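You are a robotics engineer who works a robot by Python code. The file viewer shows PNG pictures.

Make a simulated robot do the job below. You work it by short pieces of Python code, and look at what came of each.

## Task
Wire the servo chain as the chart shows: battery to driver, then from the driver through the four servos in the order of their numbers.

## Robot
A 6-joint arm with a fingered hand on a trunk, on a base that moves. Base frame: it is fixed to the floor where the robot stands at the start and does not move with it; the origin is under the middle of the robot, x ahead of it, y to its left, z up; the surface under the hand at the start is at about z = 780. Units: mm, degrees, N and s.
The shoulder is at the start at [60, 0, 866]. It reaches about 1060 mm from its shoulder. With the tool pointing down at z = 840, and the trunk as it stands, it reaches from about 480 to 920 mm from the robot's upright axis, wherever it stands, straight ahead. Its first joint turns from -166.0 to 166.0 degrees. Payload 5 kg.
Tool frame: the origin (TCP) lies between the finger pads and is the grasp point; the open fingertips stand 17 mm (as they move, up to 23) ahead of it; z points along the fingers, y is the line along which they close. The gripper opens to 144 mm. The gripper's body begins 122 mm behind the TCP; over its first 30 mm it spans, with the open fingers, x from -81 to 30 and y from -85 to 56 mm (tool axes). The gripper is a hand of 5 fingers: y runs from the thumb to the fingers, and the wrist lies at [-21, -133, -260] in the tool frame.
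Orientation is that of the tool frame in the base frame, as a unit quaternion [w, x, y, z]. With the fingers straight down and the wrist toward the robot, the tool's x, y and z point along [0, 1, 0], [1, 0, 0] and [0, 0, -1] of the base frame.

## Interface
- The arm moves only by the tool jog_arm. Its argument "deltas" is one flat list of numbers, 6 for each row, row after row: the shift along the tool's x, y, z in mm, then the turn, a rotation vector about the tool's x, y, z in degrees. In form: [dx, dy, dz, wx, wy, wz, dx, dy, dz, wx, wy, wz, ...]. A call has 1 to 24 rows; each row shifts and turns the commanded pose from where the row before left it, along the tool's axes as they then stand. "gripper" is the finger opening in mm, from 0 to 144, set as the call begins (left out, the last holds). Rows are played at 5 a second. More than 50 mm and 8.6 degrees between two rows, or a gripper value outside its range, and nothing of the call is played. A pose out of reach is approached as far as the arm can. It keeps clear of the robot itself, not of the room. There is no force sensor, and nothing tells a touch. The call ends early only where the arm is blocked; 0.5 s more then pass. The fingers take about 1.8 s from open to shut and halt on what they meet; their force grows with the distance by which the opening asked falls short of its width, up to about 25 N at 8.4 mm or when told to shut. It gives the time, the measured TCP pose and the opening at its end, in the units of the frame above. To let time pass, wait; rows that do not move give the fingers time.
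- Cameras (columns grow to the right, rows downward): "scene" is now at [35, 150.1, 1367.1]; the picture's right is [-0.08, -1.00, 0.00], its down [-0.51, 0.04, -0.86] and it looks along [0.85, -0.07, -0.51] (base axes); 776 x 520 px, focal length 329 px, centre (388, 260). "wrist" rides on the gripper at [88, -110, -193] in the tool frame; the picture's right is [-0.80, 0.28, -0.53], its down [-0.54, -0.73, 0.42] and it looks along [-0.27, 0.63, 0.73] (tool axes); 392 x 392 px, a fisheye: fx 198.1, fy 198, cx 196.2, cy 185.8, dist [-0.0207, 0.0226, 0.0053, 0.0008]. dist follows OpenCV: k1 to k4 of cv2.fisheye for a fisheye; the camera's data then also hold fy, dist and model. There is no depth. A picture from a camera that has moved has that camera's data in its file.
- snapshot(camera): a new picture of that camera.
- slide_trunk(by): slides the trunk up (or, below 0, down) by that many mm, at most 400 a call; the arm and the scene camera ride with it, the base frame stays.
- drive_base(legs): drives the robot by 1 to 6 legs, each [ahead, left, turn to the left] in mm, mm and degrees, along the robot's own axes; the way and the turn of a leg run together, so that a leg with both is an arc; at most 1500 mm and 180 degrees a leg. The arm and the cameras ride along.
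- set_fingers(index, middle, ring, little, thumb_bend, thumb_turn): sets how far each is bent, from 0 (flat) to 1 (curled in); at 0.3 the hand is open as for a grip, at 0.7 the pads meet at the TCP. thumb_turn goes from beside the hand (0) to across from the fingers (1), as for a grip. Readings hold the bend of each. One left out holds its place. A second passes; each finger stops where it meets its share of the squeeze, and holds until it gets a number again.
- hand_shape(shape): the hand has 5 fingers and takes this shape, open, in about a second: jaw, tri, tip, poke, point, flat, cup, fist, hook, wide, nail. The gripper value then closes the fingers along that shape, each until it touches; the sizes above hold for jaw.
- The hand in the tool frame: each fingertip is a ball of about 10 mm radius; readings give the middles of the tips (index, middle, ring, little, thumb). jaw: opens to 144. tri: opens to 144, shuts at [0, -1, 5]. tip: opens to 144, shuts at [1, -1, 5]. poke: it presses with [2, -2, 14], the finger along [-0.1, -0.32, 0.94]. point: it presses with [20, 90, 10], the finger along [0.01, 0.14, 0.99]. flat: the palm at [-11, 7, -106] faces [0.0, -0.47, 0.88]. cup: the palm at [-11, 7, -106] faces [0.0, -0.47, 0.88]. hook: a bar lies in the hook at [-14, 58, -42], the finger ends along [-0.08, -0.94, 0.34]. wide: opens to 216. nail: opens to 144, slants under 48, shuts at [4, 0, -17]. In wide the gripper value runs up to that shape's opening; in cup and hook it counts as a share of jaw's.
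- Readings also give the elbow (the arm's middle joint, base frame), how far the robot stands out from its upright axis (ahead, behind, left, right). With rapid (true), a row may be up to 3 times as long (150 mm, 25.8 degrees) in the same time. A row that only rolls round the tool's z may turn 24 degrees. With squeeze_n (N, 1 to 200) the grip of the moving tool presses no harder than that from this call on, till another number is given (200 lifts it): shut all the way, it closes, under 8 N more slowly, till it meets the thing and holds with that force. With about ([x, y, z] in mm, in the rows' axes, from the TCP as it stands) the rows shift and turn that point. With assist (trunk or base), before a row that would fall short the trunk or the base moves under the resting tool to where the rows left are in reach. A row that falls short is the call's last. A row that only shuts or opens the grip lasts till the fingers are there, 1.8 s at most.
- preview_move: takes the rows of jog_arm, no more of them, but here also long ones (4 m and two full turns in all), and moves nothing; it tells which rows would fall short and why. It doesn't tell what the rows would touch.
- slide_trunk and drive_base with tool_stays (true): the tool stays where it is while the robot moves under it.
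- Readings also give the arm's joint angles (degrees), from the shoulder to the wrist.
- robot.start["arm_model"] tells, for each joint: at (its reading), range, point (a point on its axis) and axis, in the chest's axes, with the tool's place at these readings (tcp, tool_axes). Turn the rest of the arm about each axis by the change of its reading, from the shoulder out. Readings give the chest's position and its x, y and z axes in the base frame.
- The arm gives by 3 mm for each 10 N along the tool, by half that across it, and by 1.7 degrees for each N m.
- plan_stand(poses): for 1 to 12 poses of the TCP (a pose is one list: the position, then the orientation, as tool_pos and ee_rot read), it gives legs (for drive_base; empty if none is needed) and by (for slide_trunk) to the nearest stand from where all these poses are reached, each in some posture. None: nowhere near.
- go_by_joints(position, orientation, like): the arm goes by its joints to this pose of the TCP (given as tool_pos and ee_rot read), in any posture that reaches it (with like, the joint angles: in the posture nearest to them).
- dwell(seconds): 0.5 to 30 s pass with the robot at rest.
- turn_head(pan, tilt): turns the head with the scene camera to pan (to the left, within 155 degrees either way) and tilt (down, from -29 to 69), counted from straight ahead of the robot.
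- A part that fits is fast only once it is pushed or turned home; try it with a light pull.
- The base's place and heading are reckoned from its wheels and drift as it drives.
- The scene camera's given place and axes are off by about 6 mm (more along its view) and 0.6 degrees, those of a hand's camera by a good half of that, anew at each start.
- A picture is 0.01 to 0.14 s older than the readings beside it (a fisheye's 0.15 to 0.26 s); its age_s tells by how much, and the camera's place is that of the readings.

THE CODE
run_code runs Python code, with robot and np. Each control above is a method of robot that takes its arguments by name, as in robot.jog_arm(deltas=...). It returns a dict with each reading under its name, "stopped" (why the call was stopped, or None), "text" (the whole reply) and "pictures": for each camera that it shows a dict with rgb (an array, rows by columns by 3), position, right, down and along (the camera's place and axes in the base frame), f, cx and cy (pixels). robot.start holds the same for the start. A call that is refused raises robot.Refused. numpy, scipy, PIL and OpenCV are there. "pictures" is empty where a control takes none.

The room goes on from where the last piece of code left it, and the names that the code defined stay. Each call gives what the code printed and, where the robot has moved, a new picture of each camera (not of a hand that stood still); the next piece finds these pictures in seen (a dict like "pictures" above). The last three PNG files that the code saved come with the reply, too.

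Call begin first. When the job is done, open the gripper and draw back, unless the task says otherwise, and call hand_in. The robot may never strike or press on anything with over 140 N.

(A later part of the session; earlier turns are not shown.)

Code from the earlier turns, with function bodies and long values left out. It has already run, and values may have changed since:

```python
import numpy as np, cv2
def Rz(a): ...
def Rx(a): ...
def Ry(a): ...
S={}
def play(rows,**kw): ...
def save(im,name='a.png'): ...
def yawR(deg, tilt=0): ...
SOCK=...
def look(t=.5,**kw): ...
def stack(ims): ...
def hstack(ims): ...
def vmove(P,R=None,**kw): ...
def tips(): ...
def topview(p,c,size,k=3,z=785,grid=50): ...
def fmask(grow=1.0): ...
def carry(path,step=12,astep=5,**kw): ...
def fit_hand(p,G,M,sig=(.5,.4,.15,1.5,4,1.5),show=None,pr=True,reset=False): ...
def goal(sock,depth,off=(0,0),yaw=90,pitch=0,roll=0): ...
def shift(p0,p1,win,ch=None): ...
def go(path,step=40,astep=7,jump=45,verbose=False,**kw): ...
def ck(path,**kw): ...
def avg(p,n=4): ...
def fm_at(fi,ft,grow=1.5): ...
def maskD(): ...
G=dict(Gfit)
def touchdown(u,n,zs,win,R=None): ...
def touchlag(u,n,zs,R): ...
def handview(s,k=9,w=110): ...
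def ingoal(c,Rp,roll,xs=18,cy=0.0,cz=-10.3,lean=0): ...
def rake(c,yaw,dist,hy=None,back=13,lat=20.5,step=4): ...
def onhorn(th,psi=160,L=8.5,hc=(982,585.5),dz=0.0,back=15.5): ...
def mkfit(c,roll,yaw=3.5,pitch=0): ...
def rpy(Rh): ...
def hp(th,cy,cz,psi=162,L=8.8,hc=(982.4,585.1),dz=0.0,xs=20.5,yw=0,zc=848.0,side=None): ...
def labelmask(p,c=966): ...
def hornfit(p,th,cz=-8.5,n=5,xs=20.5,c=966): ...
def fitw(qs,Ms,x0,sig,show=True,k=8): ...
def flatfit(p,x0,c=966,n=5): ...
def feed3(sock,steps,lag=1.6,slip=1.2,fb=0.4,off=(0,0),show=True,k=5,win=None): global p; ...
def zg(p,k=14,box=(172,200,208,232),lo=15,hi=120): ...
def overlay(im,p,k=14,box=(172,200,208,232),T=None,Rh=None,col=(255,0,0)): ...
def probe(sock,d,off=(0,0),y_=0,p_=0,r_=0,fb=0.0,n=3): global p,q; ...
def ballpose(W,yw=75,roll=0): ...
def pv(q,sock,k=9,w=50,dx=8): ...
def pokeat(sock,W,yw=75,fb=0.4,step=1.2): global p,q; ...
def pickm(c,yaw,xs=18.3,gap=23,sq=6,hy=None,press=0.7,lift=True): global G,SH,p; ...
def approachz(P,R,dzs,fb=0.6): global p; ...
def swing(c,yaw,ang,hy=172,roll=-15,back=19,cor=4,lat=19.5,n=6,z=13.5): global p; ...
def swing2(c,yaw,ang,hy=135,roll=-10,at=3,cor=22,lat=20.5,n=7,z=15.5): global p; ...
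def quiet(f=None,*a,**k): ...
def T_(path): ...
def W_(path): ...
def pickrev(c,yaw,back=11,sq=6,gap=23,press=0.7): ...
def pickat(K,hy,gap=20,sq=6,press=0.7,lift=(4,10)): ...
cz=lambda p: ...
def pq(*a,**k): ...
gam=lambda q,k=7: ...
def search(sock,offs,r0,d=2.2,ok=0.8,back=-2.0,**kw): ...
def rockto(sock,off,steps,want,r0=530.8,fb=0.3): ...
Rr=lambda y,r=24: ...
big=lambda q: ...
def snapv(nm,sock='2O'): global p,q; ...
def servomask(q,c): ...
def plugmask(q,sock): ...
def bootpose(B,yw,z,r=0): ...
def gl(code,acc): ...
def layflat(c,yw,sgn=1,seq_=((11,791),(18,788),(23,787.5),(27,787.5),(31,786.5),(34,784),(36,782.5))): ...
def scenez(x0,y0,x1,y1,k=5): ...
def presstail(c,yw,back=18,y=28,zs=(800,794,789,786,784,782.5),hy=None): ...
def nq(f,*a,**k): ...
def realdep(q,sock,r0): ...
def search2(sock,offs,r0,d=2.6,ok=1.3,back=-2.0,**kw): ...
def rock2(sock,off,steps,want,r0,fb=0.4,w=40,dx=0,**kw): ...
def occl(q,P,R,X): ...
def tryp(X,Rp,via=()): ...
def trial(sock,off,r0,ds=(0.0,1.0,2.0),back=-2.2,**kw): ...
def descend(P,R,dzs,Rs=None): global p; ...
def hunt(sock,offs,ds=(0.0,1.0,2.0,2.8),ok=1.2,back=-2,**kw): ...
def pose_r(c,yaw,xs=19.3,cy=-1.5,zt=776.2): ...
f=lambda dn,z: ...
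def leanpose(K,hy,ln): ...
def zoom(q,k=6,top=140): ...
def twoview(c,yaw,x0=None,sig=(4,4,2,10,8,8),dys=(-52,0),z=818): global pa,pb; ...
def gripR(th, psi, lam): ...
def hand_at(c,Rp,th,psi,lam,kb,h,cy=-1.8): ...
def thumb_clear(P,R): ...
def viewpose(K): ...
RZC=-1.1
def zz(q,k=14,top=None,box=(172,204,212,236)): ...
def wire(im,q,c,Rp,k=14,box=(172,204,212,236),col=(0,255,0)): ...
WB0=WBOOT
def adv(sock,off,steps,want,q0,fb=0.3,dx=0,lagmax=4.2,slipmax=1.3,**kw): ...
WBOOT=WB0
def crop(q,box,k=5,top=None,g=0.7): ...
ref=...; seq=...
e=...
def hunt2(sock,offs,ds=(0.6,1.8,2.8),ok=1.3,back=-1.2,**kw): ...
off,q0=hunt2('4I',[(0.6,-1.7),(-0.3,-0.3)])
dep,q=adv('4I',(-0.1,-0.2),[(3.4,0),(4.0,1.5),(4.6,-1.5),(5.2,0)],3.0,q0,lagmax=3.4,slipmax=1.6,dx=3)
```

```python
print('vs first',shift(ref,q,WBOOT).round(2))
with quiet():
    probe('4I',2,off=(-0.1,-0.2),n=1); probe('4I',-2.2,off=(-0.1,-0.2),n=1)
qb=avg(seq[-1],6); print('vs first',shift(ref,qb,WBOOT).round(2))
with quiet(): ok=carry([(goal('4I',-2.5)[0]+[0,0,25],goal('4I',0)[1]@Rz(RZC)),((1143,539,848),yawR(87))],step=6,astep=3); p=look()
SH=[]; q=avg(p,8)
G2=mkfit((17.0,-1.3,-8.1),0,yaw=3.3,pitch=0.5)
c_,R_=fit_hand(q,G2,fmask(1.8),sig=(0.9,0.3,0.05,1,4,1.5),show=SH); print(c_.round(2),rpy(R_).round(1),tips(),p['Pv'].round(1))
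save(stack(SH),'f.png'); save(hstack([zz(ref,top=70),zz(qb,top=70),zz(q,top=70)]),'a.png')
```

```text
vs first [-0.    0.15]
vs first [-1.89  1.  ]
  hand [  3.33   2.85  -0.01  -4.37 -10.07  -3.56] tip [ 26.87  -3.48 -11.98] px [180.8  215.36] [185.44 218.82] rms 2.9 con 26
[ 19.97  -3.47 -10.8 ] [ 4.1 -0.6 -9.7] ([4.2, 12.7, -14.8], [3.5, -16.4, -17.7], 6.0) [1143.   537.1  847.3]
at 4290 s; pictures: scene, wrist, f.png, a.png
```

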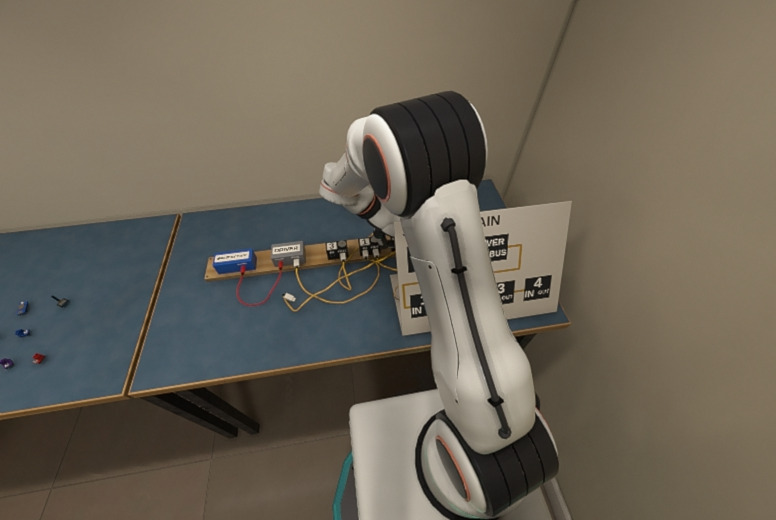

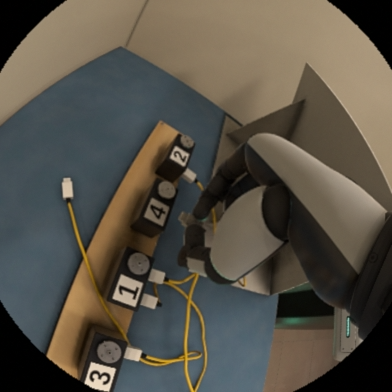

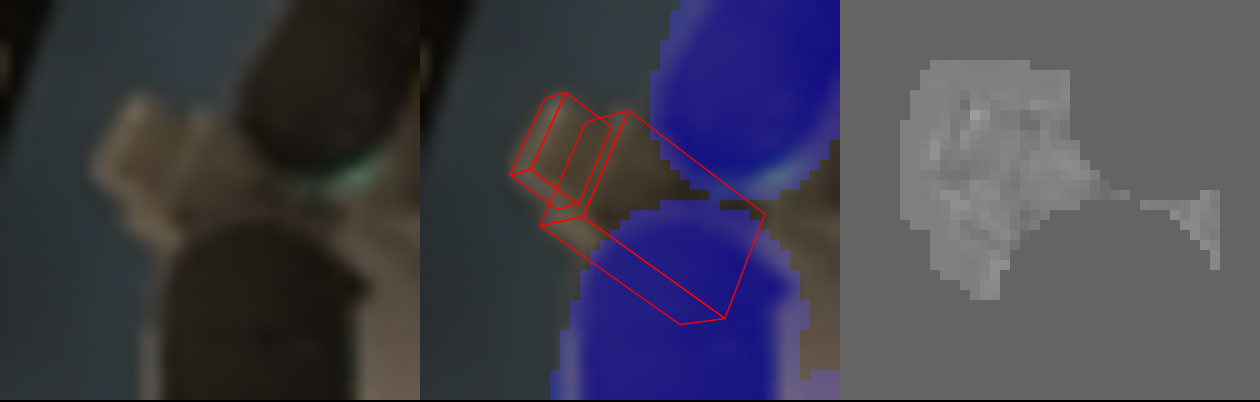

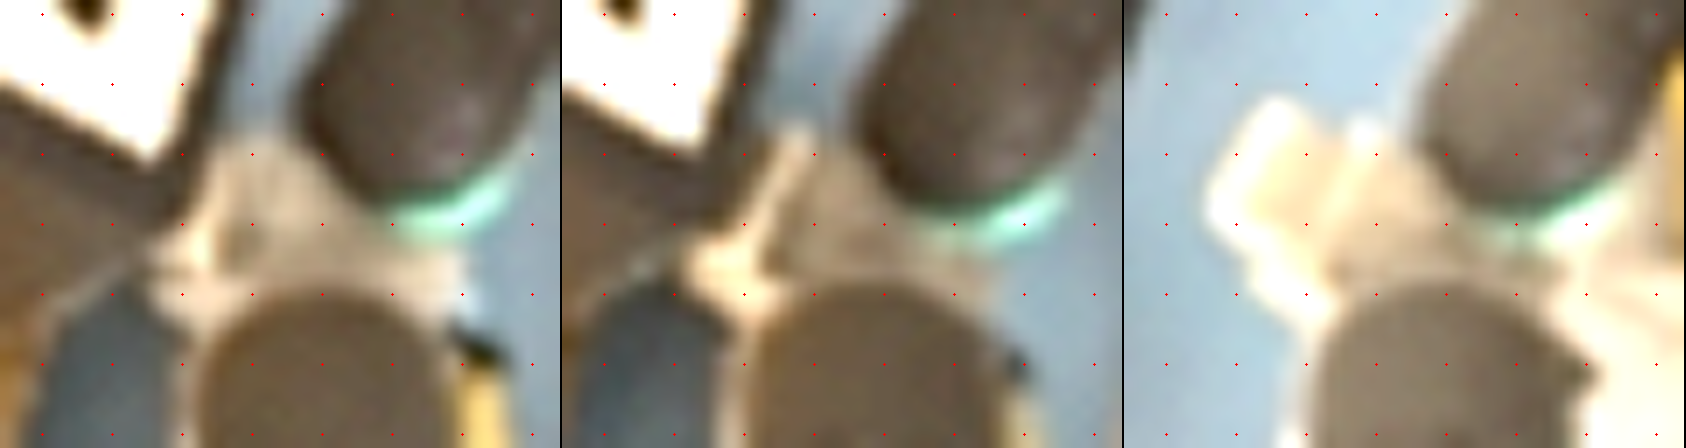

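```python
G['T']=G['T']+np.array([1.0,0.5,0]); 
P,R=goal('4I',-2.6,off=(-0.1,0))
ok=descend(P,R@Rz(RZC),[30,14,5,1.5,0]); print(ok)
if ok:
    with quiet(): p=look()
    q=avg(p,6); ref=q; seq=[p]; S['off']=(-0.1,0); S['kw']={}
    WBOOT=(202,226,209,233)
    off,q0=hunt2('4I',[(-0.1,0.0)],ds=(0.6,1.8,2.8,3.6))
    print(off); q=avg(seq[-1],5); print('vs ref',shift(ref,q,WBOOT).round(2)); save(hstack([pv(q,'4I',k=10,dx=3,w=44),zz(ref,top=70),zz(q,top=70)]),'a.png')
```

```text
30 [-0.39 -1.95 -0.55] [-0.32  0.09 -1.17] 4 6.6
14 [ 0.14 -0.4   0.15] [-0.07 -0.01 -1.16] 4 6.6
5 [-0.1  -0.39 -0.77] [ 0.04 -0.05 -1.17] 3 5.8
1.5 [0.27 0.28 0.03] [-0.04  0.01 -1.2 ] 3 5.8
0 [ 0.5  -0.06  0.66] [-0.05  0.02 -1.19] 3 5.8
True
(-0.1, 0.0) {} (0.2 -1.1 -0.1) [-0.1 0.8 -0.0 r0.69 b[0.1 0.1]] [-0.5 1.0 -0.0 r0.99 b[-0.  0.]] [-0.2 1.8 -0.0 r1.68 b[ 0.2 -0.1]] [-0.2 1.8 0.0 r1.66 b[ 0.2 -0.1]] 5.9
(-0.1, 0.0)
vs ref [0.02 0.18]
at 4305 s; pictures: scene, wrist, a.png
```

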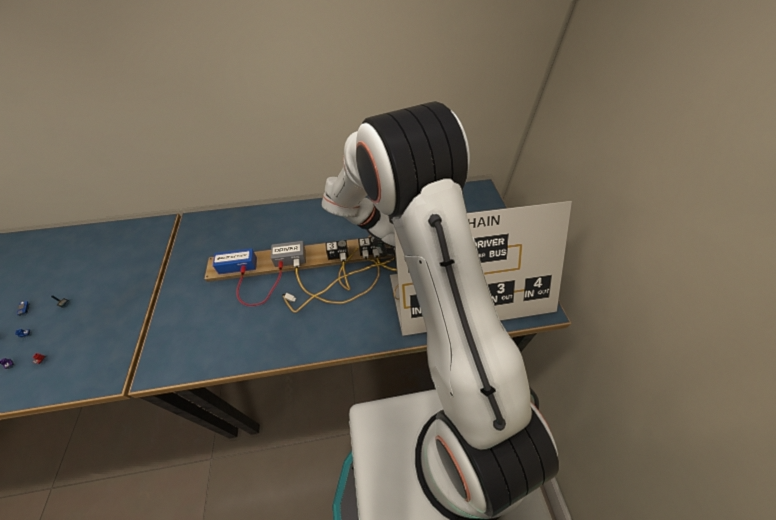

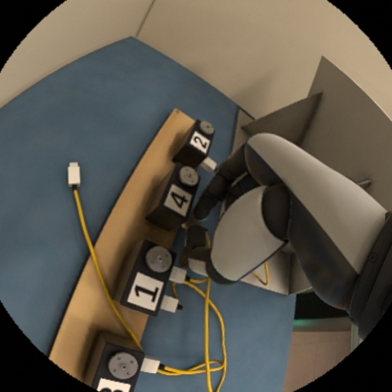

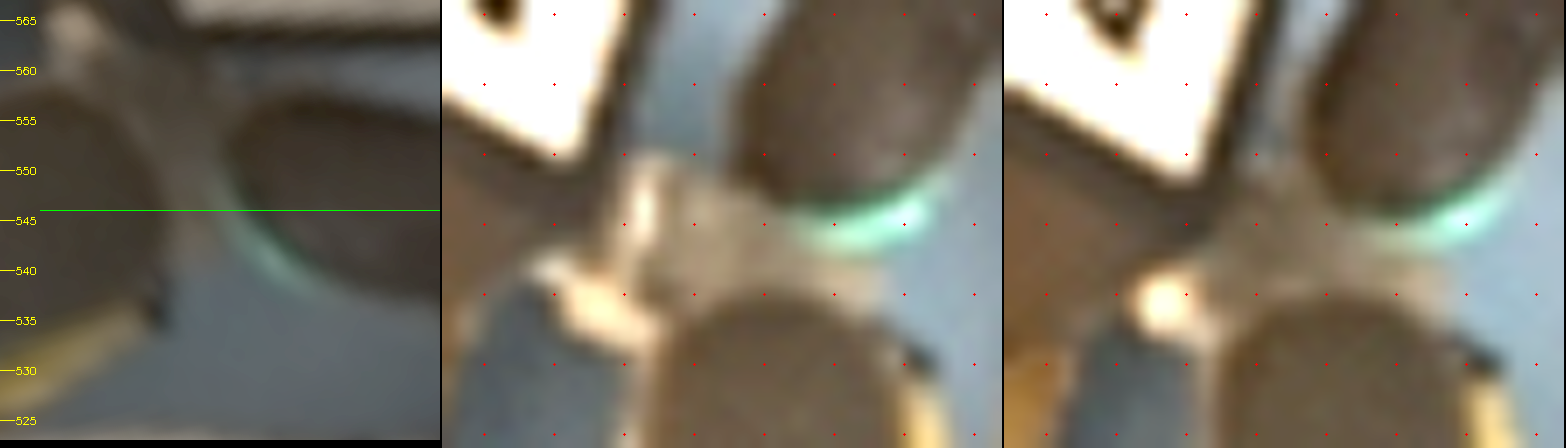

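```python
def ideal(q,sock,dep,z=815.4,**kw):
    c=np.array([SOCK[sock][0],568+dep-7,z]); return wire(zz(q,top=70),q,q['Rv'].T@(c-q['Pv']),q['Rv'].T@Rz(90))
save(hstack([zz(q,top=70),ideal(q,'4I',1.8)]),'a.png')
```

```text
at 4305 s; pictures: a.png
```

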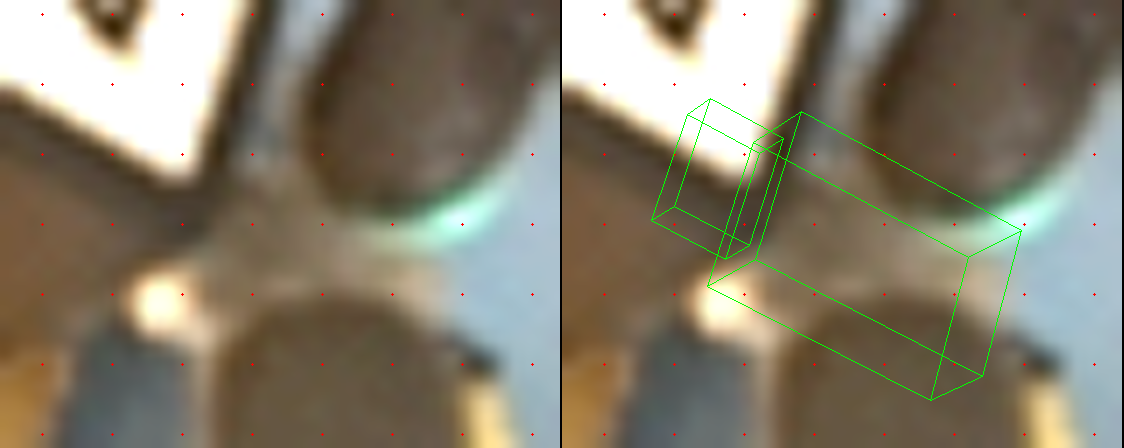

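```python
WBOOT=WB0; S['th']=3
with quiet():
    play([[0]*6],gripper=0,squeeze_n=7); probe('4I',0,off=S['off'],n=1); probe('4I',-3,off=S['off'],n=1)
P,R=goal('4I',-3)
path=[(P+[0,0,30],R),((1125,555,870),yawR(88)),((1050,545,875),yawR(88)),((1005,470,860),yawR(88)),((1000,365,825),yawR(85)),((1015,360,800),yawR(80))]
pp=[(np.array(P_)-S['bias'],R_) for P_,R_ in path]
w=W_(pp); print(w); ims=[]
if w[0]:
  for P_,R_ in path:
    with quiet(): ok=carry([(P_,R_)],step=8,astep=3)
    print(np.round(P_),ok,S['r']['finger_gap'])
    if not ok: break
with quiet(): p=look()
S['bias']=p['Pv']-S['cmd'][0]; print(p['Pv'].round(1),p['nf'])
save(hstack([crop(p,(140,170,270,330),k=4),scenez(240,230,420,390,k=4)]),'a.png')
```

```text
(True, 0.0, {'chart': (13, 'knuckles')})
[1141.  539.  838.] True 6.1
[1125  555  870] True 6.1
[1050  545  875] True 6.4
[1005  470  860] True 4.4
[1000  365  825] True 4.4
[1015  360  800] True 4.4
[1011.   364.1  801.1] 5
at 4322 s; pictures: scene, wrist, a.png
```

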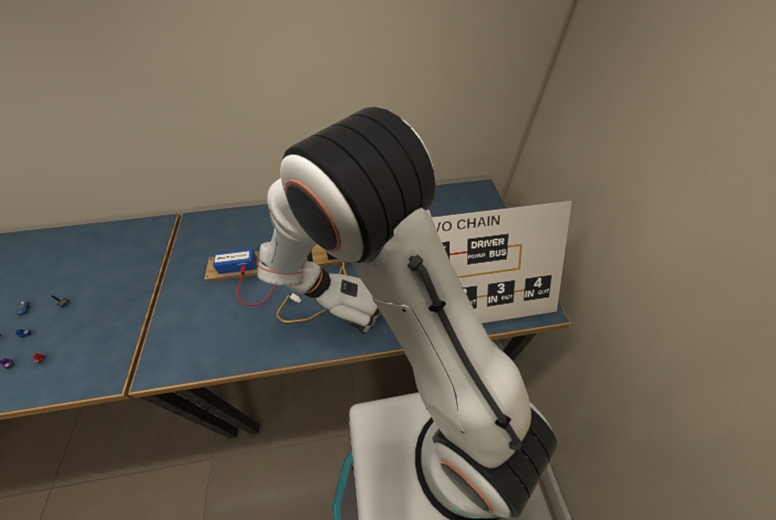

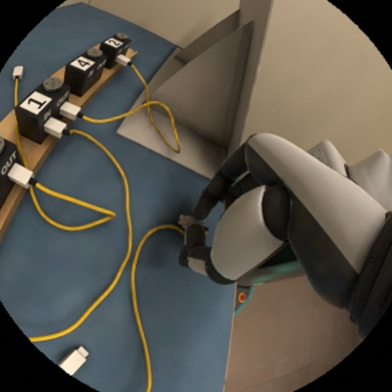

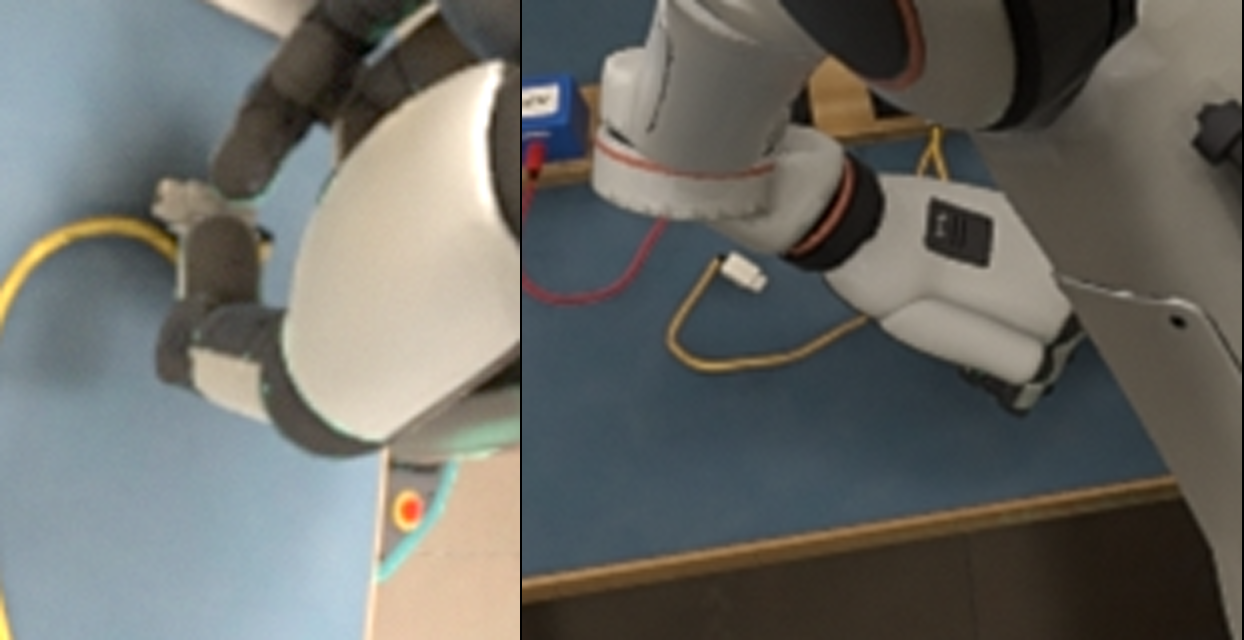

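```python
path=[((1010,358,800),yawR(50)),((1010,352,799),yawR(20)),((1012,346,798),yawR(-10)),((1012,336,796),yawR(-30))]
ims=[]
for P_,R_ in path:
    w=W_([(np.array(P_)-S['bias'],R_)]); print(w)
    if not w[0]: break
    with quiet(): ok=carry([(P_,R_)],step=6,astep=4); p=look()
    print(np.round(P_),ok,S['r']['finger_gap']); ims.append(crop(p,(120,170,250,300),k=3))
    if not ok: break
save(hstack(ims),'a.png')
```

```text
(True, 0.0, {})
[1010  358  800] True 4.4
(True, 0.0, {})
[1010  352  799] True 4.4
(False, 0.0, {'chart': (-7, 'cam')})
at 4327 s; pictures: scene, wrist, a.png
```

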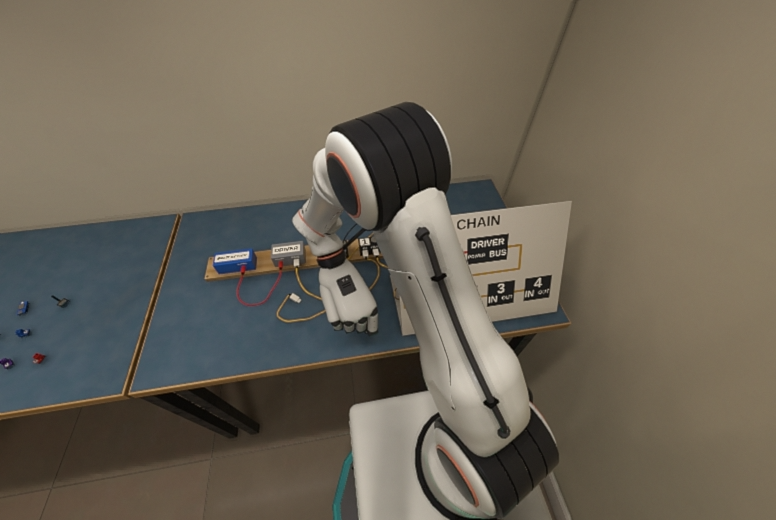

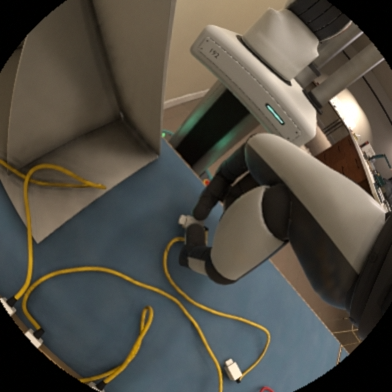

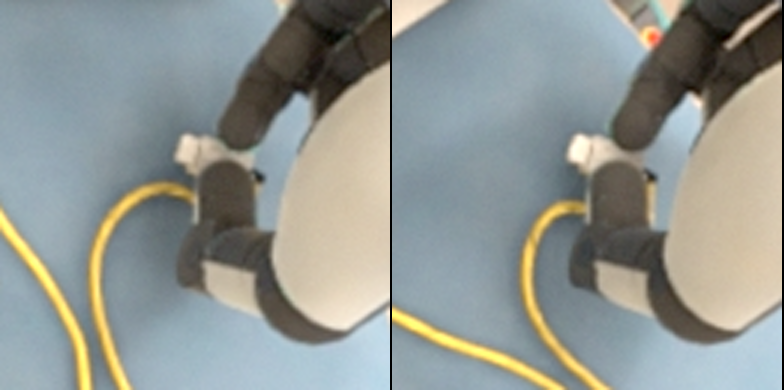

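```python
R=yawR(10)
pp=[(np.array([1002,338,795])-S['bias'],R),(np.array([1004,335,780])-S['bias'],R)]; print(W_(pp))
with quiet():
    vmove((1002,338,795),R,step=4,astep=3); vmove((1004,335,780),R,step=2)
    play([[0]*6],gripper=15,squeeze_n=5); play([[0]*6],gripper=36,squeeze_n=200); p=look(); ims=[crop(p,(120,170,250,300),k=4)]
    vmove((1004,335,795),R,step=3); vmove((990,335,835),yawR(35),step=8,astep=5); p=look(); ims.append(crop(p,(120,170,250,300),k=4))
S['th']=5
save(hstack(ims),'b.png'); q=avg(p,3); save(topview(q,(960,380),(260,160),k=4,z=784,grid=20),'a.png')
```

```text
(True, 0.0, {'chart': (24, 'cam')})
at 4337 s; pictures: scene, wrist, b.png, a.png
```

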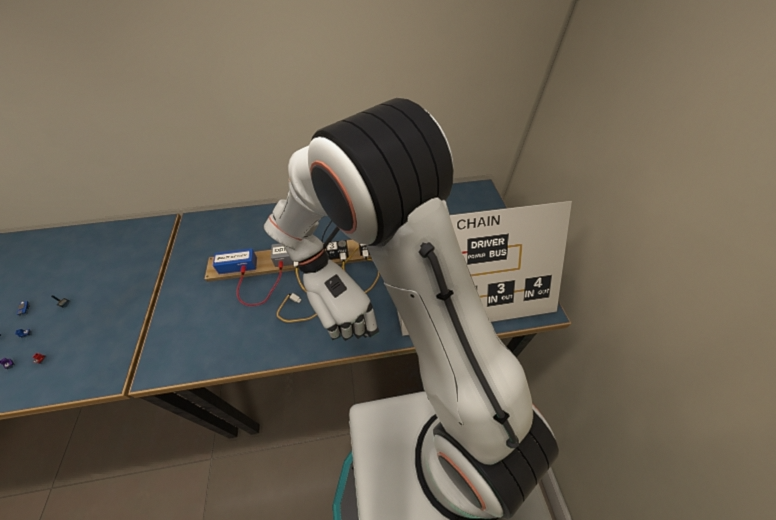

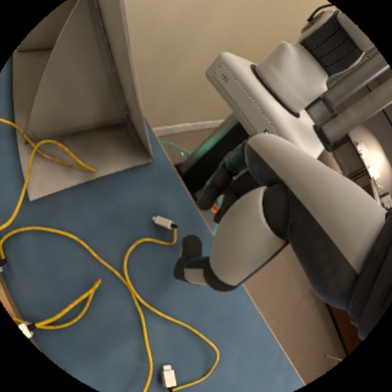

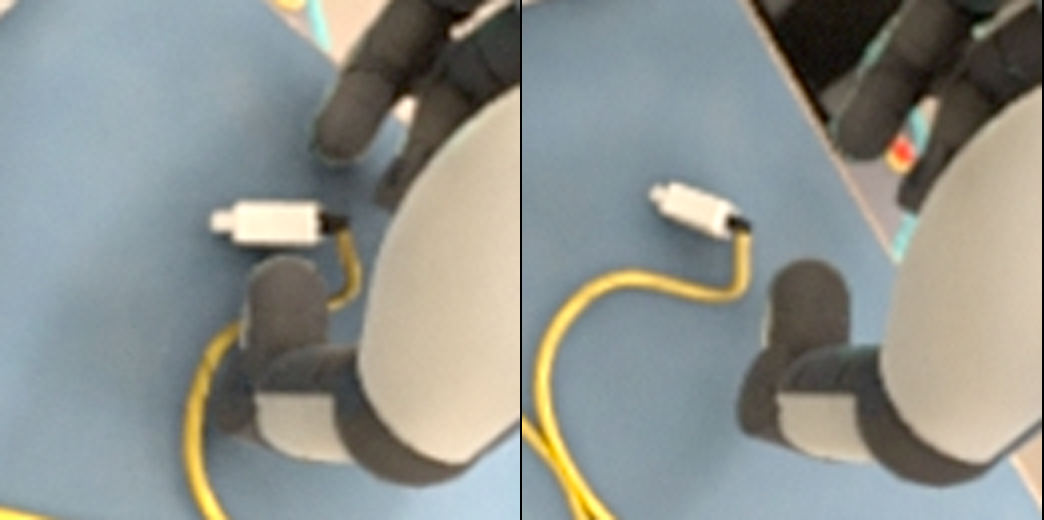

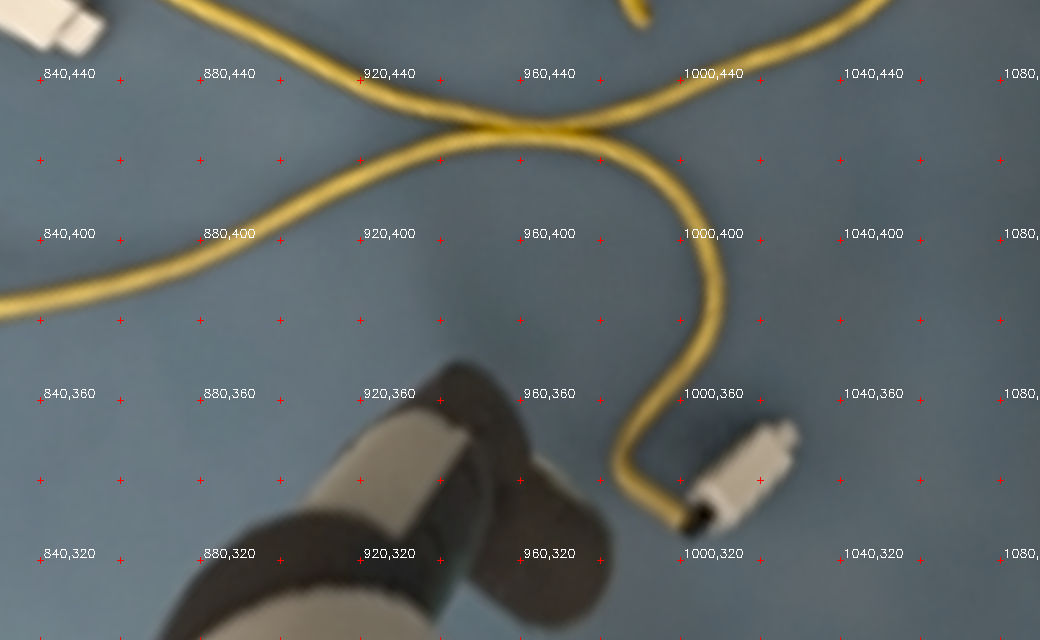

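```python
with quiet():
    ok=go([(np.array([900,400,860])-S['bias'],yawR(45)),(np.array([820,430,840])-S['bias'],yawR(50))],step=20,astep=5,gripper=40); p=look()
S['bias']=p['Pv']-S['cmd'][0]; q=avg(p,4); print(ok,p['nf'])
save(topview(q,(850,440),(160,140),k=5,z=784,grid=20),'a.png')
print(robot.start['arm_model']['range'])
for hy in (10,0,-10,-20,-30,-40):
    P,R=leanpose((836,458,783.1),hy,0); pp=[(P+[0,0,40]-S['bias'],R),(P-S['bias'],R)]; print(hy,W_(pp),ck(pp)[1][-2])
```

```text
True 7
[[-164.0, 164.0], [-84.0, 118.0], [0.0, 0.0], [2.0, 147.0], [-164.0, 164.0], [-164.0, 164.0], [-172.0, 172.0]]
10 (True, 0.0, {})   [834. 460. 771.] q [-31.  62.  64. -22. 109. 163.] err 0.0 jump 4
0 (True, 0.0, {})   [834. 461. 771.] q [-29.  61.  66. -16. 105. 170.] err 0.0 jump 4
-10 (False, 16.1, {})   [834. 461. 771.] q [-26.  61.  65. -11. 106. 172.] err 16.1 jump 4
-20 (False, 36.2, {})   [834. 462. 771.] q [-23.  61.  67.  -4. 104. 172.] err 36.2 jump 5
-30 (False, 55.7, {})   [834. 463. 771.] q [-19.  57.  76.   7.  96. 172.] err 55.0 jump 6
-40 (False, 72.1, {})   [834. 463. 771.] q [-16.  52.  89.  23.  83. 172.] err 69.0 jump 7
at 4341 s; pictures: scene, wrist, a.png
```

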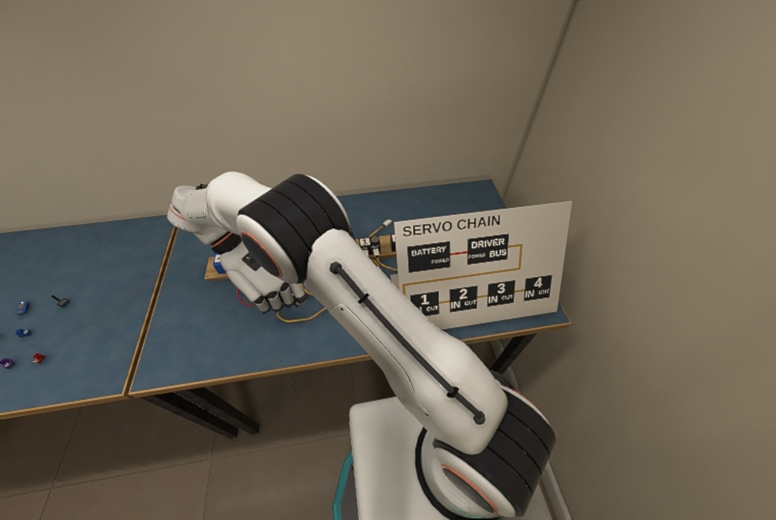

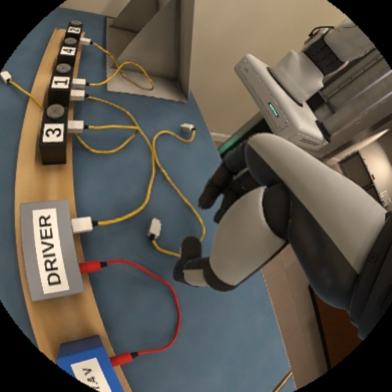

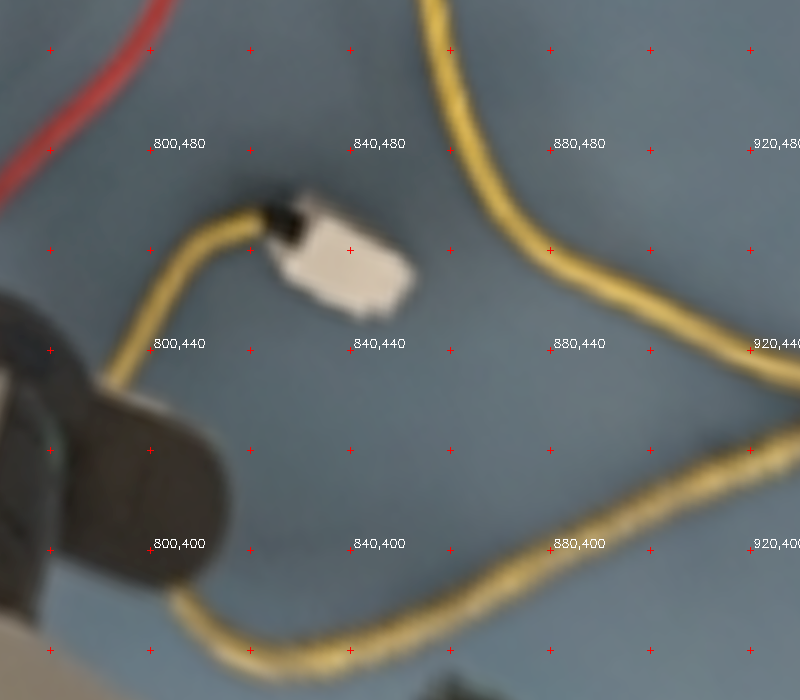

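```python
x=twoview((845,454),-30,x0=(845,454,785,-32,30,0),dys=(45,130),z=828,sig=(4,4,2,10,15,12))
```

```text
[844.87 454.28 783.22 -35.77  20.66  -1.02] cost 1549.2 1044
[844.58 454.52 784.   -35.55  16.03  -0.62] cost 1678.5 1114
at 4347 s; pictures: scene, wrist, f.png
```

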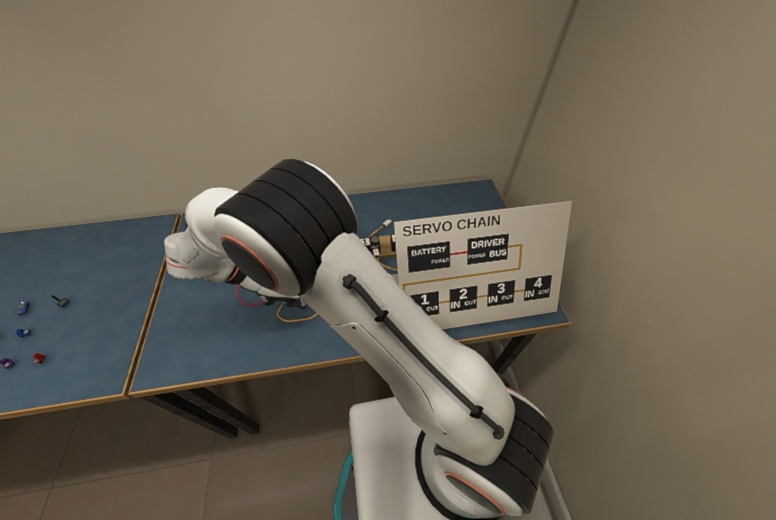

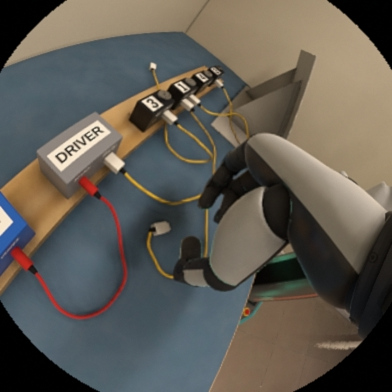

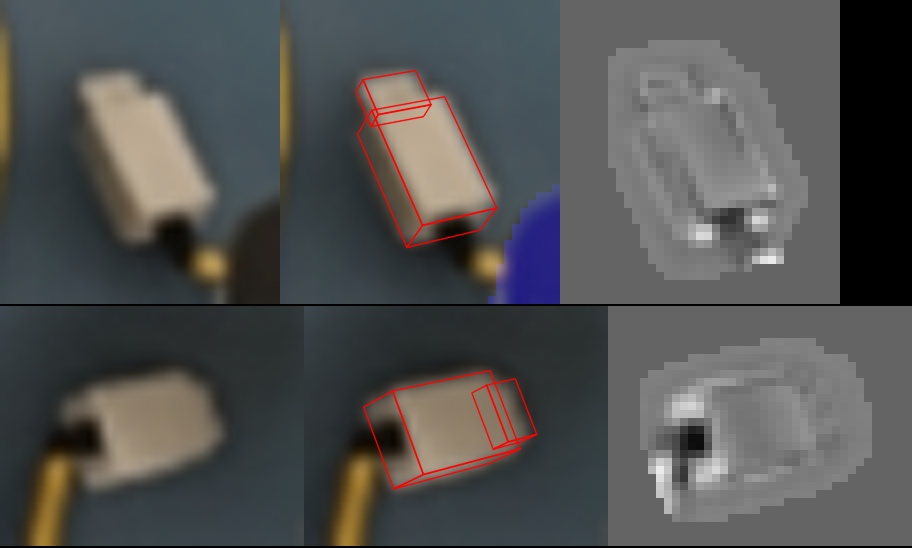

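```python
with quiet(): play([[0]*6],gripper=40)
p=nq(presstail,x[:3],x[3],back=16,hy=105,y=-28,zs=(802,795,790,786,784,782.7))
x=twoview(x[:2],x[3],x0=(x[0]+1,x[1]-1,784,x[3],5,0),dys=(130,45),z=828,sig=(4,4,2,10,15,12))
```

```text
802 [-0.7  0.3 -0.8]
795 [ 0.1  0.1 -0.3]
790 [ 0.3  0.3 -0.3]
786 [ 0.3 -0.3 -0.1]
784 [ 0.5 -0.1 -0. ]
782.7 [ 0.4 -0.6  0.8]
[845.91 452.69 783.59 -36.44  16.66   0.17] cost 1390.4 1103
[845.91 452.7  783.6  -36.43  16.76   0.26] cost 1390.9 1103
at 4371 s; pictures: scene, wrist, a.png, f.png
```

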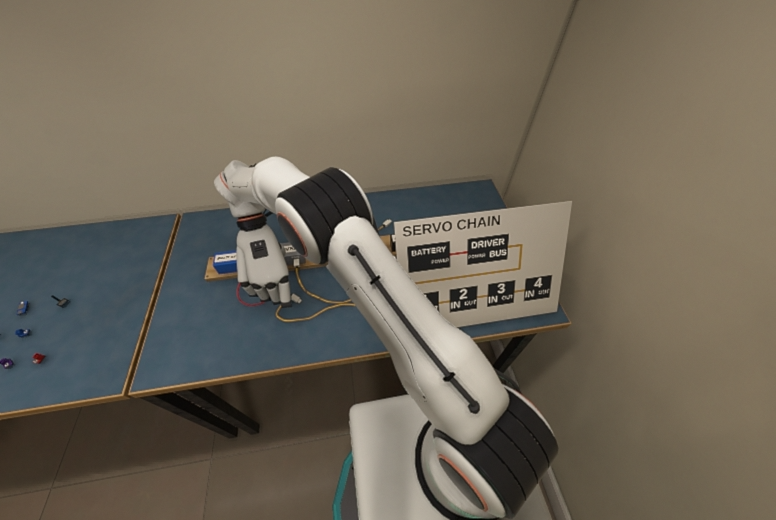

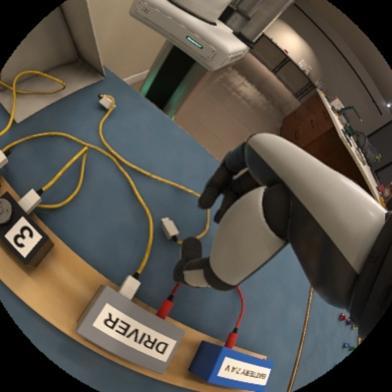

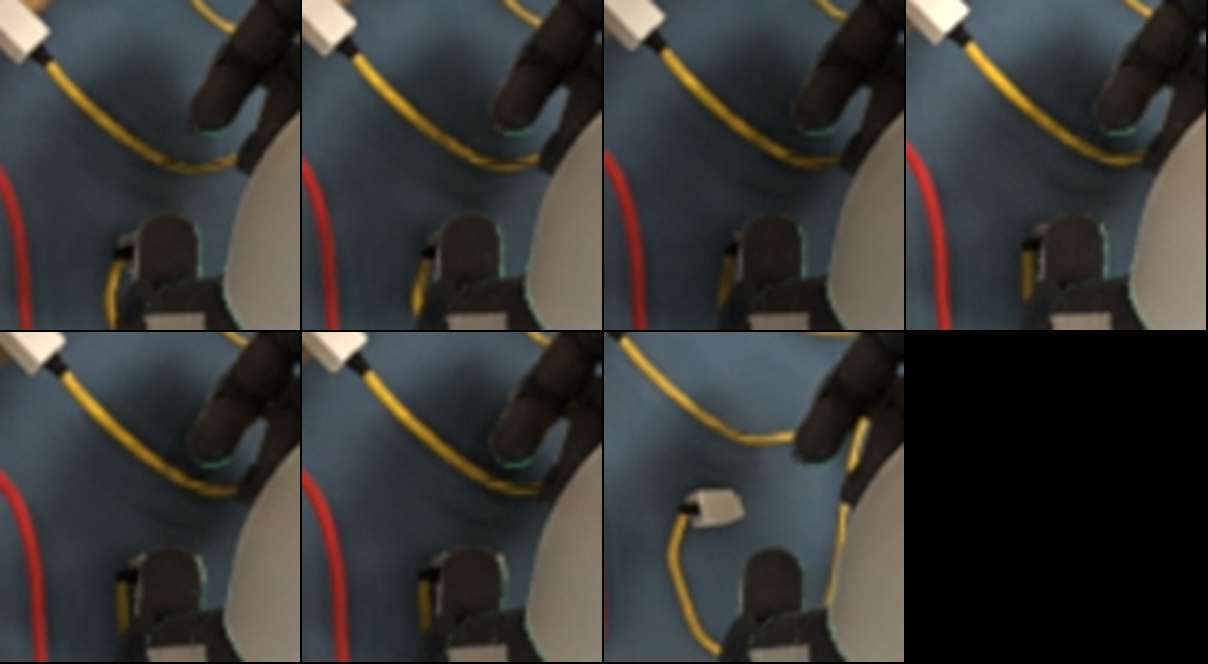

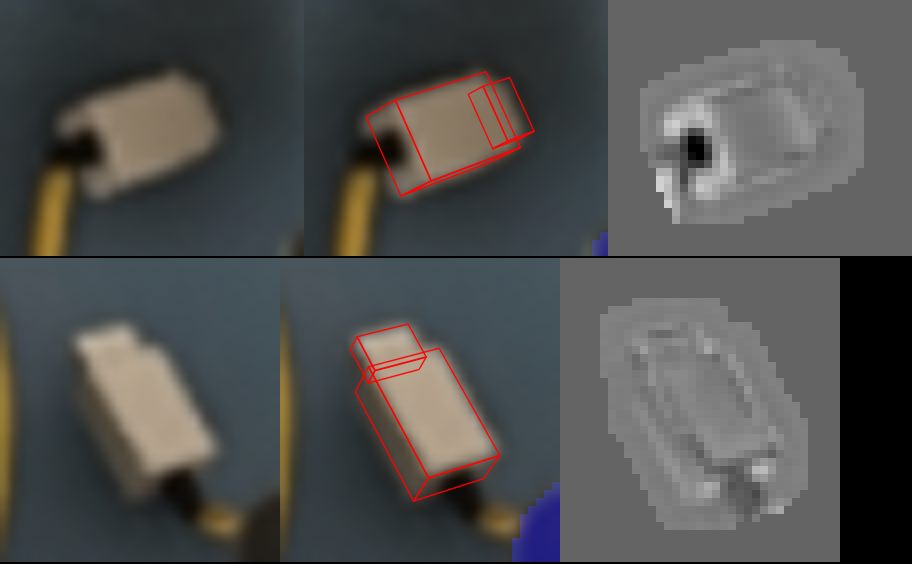

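```python
a=np.radians(x[3]); pt=np.radians(16)
K=np.array(x[:3])-11*np.array([np.cos(a)*np.cos(pt),np.sin(a)*np.cos(pt),-np.sin(pt)]); K[2]=784.8; print(K)
best=None
for hy in (4,0,-4,-8,-12):
    for ln in (0,10):
        P,R=leanpose(K,hy,ln); pp=[(P+[0,0,40]-S['bias'],R),(P-S['bias'],R)]; print(hy,ln,W_(pp),ck(pp)[1][-2])
```

```text
[837.40439525 458.98049486 784.8       ]
4 0 (True, 0.0, {})   [833. 461. 773.] q [-30.  61.  64. -18. 107. 167.] err 0.0 jump 4
4 10 (True, 0.0, {})   [832. 461. 774.] q [-27.  58.  70. -10. 101. 160.] err 0.0 jump 4
0 0 (True, 0.0, {})   [833. 462. 773.] q [-29.  61.  65. -16. 105. 170.] err 0.0 jump 4
0 10 (True, 0.0, {})   [832. 462. 774.] q [-26.  57.  72.  -7.  99. 163.] err 0.0 jump 4
-4 0 (False, 4.0, {})   [833. 462. 773.] q [-28.  61.  66. -14. 105. 172.] err 4.0 jump 4
-4 10 (True, 0.0, {})   [832. 462. 774.] q [-25.  56.  74.  -4.  97. 166.] err 0.0 jump 4
-8 0 (False, 11.9, {})   [833. 462. 773.] q [-27.  61.  65. -12. 106. 172.] err 11.9 jump 4
-8 10 (True, 0.0, {})   [832. 463. 774.] q [-25.  56.  75.  -1.  94. 169.] err 0.0 jump 4
-12 0 (False, 20.0, {})   [833. 463. 773.] q [-26.  62.  65. -10. 106. 172.] err 20.0 jump 4
-12 10 (True, 0.2, {})   [832. 463. 774.] q [-24.  55.  77.   2.  92. 172.] err 0.1 jump 4
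at 4371 s; pictures: none, as the robot has not moved
```

```python
K[2]=786.3
for ln in (16,20,24):
    for hy in (-18,-24,-30,-36):
        P,R=leanpose(K,hy,ln); pp=[(P+[0,0,40]-S['bias'],R),(P-S['bias'],R)]; print(hy,ln,W_(pp),ck(pp)[1][-2])
```

```text
-18 16 (True, 0.0, {})   [831. 464. 776.] q [-22.  51.  84.  12.  84. 170.] err 0.0 jump 4
-24 16 (False, 6.9, {})   [831. 464. 776.] q [-20.  50.  88.  17.  80. 172.] err 4.4 jump 4
-30 16 (False, 15.6, {})   [831. 465. 776.] q [-19.  48.  92.  23.  76. 172.] err 12.1 jump 4
-36 16 (False, 22.9, {})   [832. 466. 776.] q [-18.  46.  96.  30.  72. 172.] err 18.4 jump 4
-18 20 (True, 0.0, {})   [831. 464. 776.] q [-20.  50.  87.  15.  83. 165.] err 0.0 jump 4
-24 20 (True, 0.0, {})   [831. 464. 776.] q [-20.  48.  90.  20.  78. 169.] err 0.0 jump 4
-30 20 (False, 6.1, {})   [831. 465. 776.] q [-19.  47.  94.  25.  74. 172.] err 0.2 jump 4
-36 20 (False, 13.5, {})   [831. 466. 776.] q [-18.  45.  98.  32.  69. 172.] err 6.2 jump 4
-18 24 (True, 0.0, {})   [830. 464. 777.] q [-19.  49.  89.  19.  81. 160.] err 0.0 jump 4
-24 24 (True, 0.0, {})   [830. 465. 777.] q [-18.  48.  93.  24.  77. 164.] err 0.0 jump 4
-30 24 (True, 0.0, {})   [831. 465. 777.] q [-18.  46.  96.  30.  72. 166.] err 0.0 jump 5
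-36 24 (False, 5.9, {})   [831. 466. 777.] q [-18.  44. 100.  35.  67. 169.] err 0.0 jump 5
at 4371 s; pictures: none, as the robot has not moved
```

```python
def Kof(x,kb=13):
    Rp=Rz(x[3])@Ry(x[4]); return np.array(x[:3])-kb*Rp[:,0]
xx=x.copy(); xx[2]=783.2
K=Kof(xx); P,R=leanpose(K,-26,20); pp=[(P+[0,0,45]-S['bias'],R),(P-S['bias'],R)]; w=W_(pp); print(w,K)
ims=[]
if w[0]:
    with quiet():
        vmove(P+[0,0,45],R,step=8,astep=4,gripper=26,squeeze_n=200); p=look(); S['bias']=p['Pv']-S['cmd'][0]
        vmove(P+[0,0,17],R,step=5); p=look(); S['bias']=p['Pv']-S['cmd'][0]
    q=avg(p,4); xx,im_=fitw([q],[fmask(2)],xx,(3,3,0.1,3,0.5,0.5)); save(stack(im_),'f.png'); print(p['nf'])
    K=Kof(xx); P,R=leanpose(K,-26,20)
    for dz in (8,4,1.5,0,-0.6):
        with quiet(): vmove(P+[0,0,dz],R,step=3); p=look()
        e=p['Pv']-P-[0,0,dz]; print(dz,e.round(1),p['nf'],tips()); ims.append(zoom(p,k=3,top=160))
        if e[2]>1.9: break
        S['bias']=S['bias']+0.7*np.clip(e,-2,2)*np.array([1,1,0])
    q=avg(p,4); x2,im_=fitw([q],[fmask(2)],xx,(3,3,0.1,3,0.5,0.5)); print('in hand',(p['Rv'].T@(x2[:3]-p['Pv'])).round(1))
    save(hstack(ims),'a.png')
```

```text
(False, 1.0, {}) [835.89667055 460.09342234 786.94840597]
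at 4371 s; pictures: none, as the robot has not moved
```

```python
def pickfree(xx,hy,ln,kb=13,gap=26,dzs=(8,4,1.5,0,-0.5)):
    global P,R,p
    K=Kof(xx,kb); P,R=leanpose(K,hy,ln); pp=[(P+[0,0,45]-S['bias'],R),(P-S['bias'],R)]; w=W_(pp); print(w,K.round(1))
    if not w[0]: return None
    ims=[]
    with quiet():
        vmove(P+[0,0,45],R,step=8,astep=4,gripper=gap,squeeze_n=200); p=look(); S['bias']=p['Pv']-S['cmd'][0]
        vmove(P+[0,0,17],R,step=5); p=look(); S['bias']=p['Pv']-S['cmd'][0]
    q=avg(p,4); xx,im_=fitw([q],[fmask(2)],xx,(3,3,0.1,3,0.5,0.5)); save(stack(im_),'f.png'); print(p['nf'])
    K=Kof(xx,kb); P,R=leanpose(K,hy,ln)
    for dz in dzs:
        with quiet(): vmove(P+[0,0,dz],R,step=3); p=look()
        e=p['Pv']-P-[0,0,dz]; print(dz,e.round(1),p['nf'],tips()); ims.append(zoom(p,k=3,top=160))
        if e[2]>1.9: break
        S['bias']=S['bias']+0.7*np.clip(e,-2,2)*np.array([1,1,0])
    q=avg(p,4); x2,im_=fitw([q],[fmask(2)],xx,(3,3,0.1,3,0.5,0.5)); print('in hand',(p['Rv'].T@(x2[:3]-p['Pv'])).round(1))
    save(hstack(ims),'a.png'); return x2
x2=pickfree(xx,-23,20)
```

```text
(True, 0.0, {}) [835.9 460.1 786.9]
[846.41 452.53 783.28 -35.67  16.58   0.26] cost 353.9 603
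8
8 [-0.7 -0.1  0.2] 8 ([4.1, 23.2, -16.3], [2.8, -23.7, -18.1], 26.6)
4 [ 0.   0.4 -0.8] 6 ([4.1, 23.2, -16.3], [3.4, -24.9, -18.6], 26.9)
1.5 [ 0.2 -0.2 -0.2] 6 ([4.1, 23.2, -16.3], [3.2, -23.5, -17.7], 26.3)
0 [ 0.3 -0.2 -0.2] 6 ([4.1, 23.2, -16.3], [4.0, -23.7, -18.1], 26.5)
-0.5 [-0.4  0.5  0. ] 6 ([4.1, 23.2, -16.3], [3.4, -25.3, -17.4], 26.5)
[846.54 452.54 783.35 -35.06  16.63  -0.65] cost 454.3 643
in hand [17.2  1.6 -9.3]
at 4381 s; pictures: scene, wrist, f.png, a.png
```

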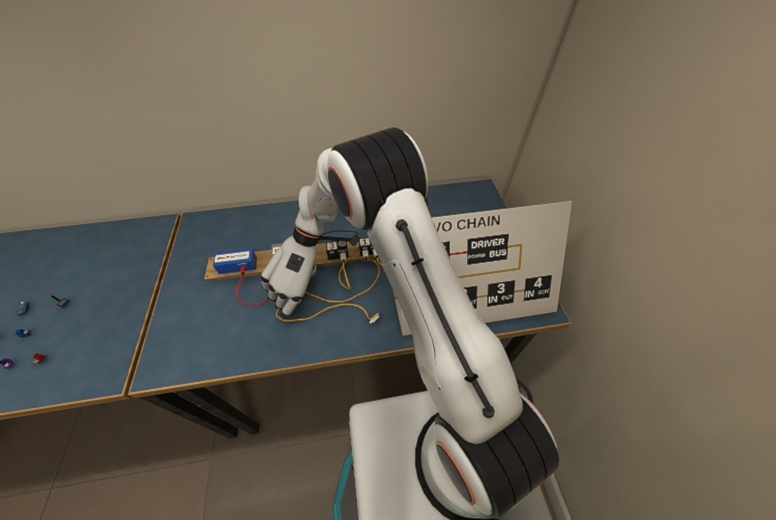

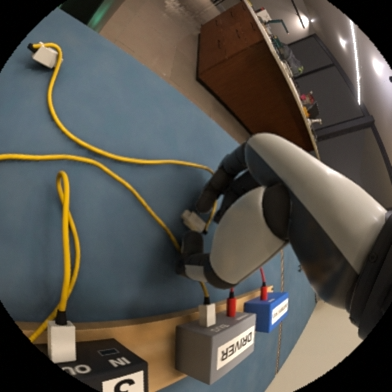

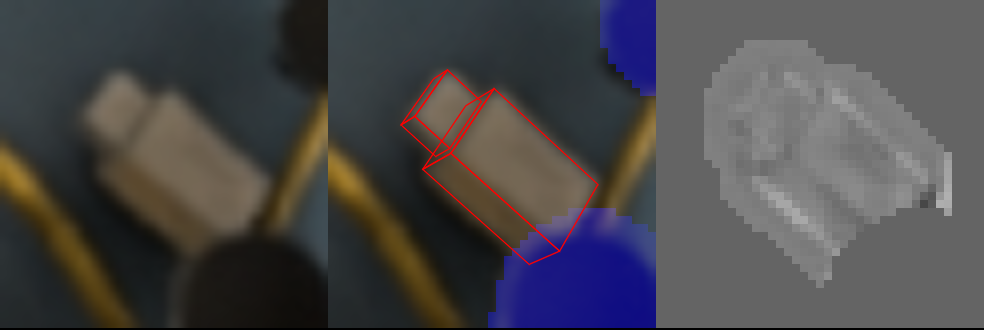

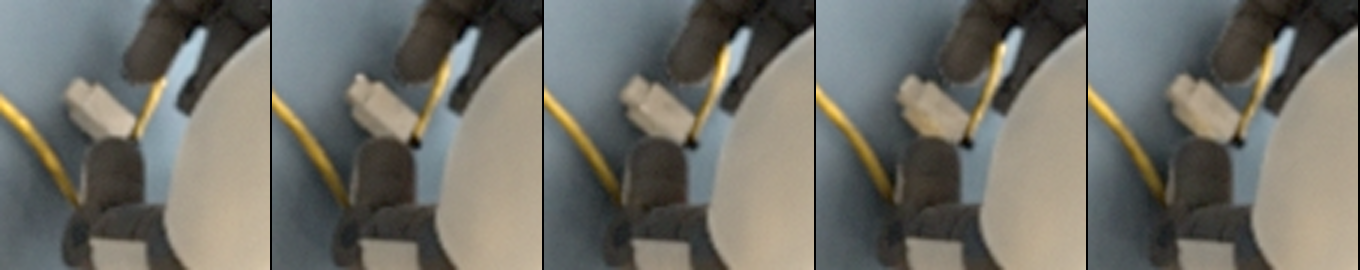

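```python
SH=[]
with quiet(): play([[0]*6],gripper=0,squeeze_n=6); p=look()
print(tips()); q=avg(p,4); x3,im_=fitw([q],[fmask(1.6)],x2,(3,3,0.2,8,1,1)); cin=p['Rv'].T@(x3[:3]-p['Pv']); Rin=p['Rv'].T@Rz(x3[3])@Ry(x3[4])@Rx(x3[5]); r_=rpy(Rin); print('in hand',cin.round(1),r_.round(1))
with quiet():
    vmove(P+[0,0,4],R,step=2); vmove(P+[0,-6,20],R,step=4); play([[0]*6],gripper=0,squeeze_n=11); p=look()
G2=mkfit(cin,r_[0],yaw=r_[1],pitch=r_[2])
c_,R_=fit_hand(avg(p,5),G2,fmask(1.8),sig=(0.5,0.5,0.2,2,3,3),show=SH); print(c_.round(2),rpy(R_).round(1),tips())
save(stack(im_+SH),'f.png')
```

```text
([5.0, 13.3, -16.2], [3.1, -17.7, -17.9], 8.8)
[848.41 455.15 783.37 -29.98  17.9   -0.63] cost 496.6 414
in hand [17.9 -1.4 -9.5] [-1.3 -5.6 -1.9]
  hand [-0.5   1.   -0.05  2.01  1.53 -3.12] tip [24.29 -0.57 -9.04] px [182.33 215.22] [187.09 219.09] rms 4.3 con 28
[17.37 -1.64 -9.03] [-3.4 -8.7 -0.6] ([5.0, 13.3, -16.2], [2.6, -17.1, -18.6], 7.2)
at 4386 s; pictures: scene, wrist, f.png
```

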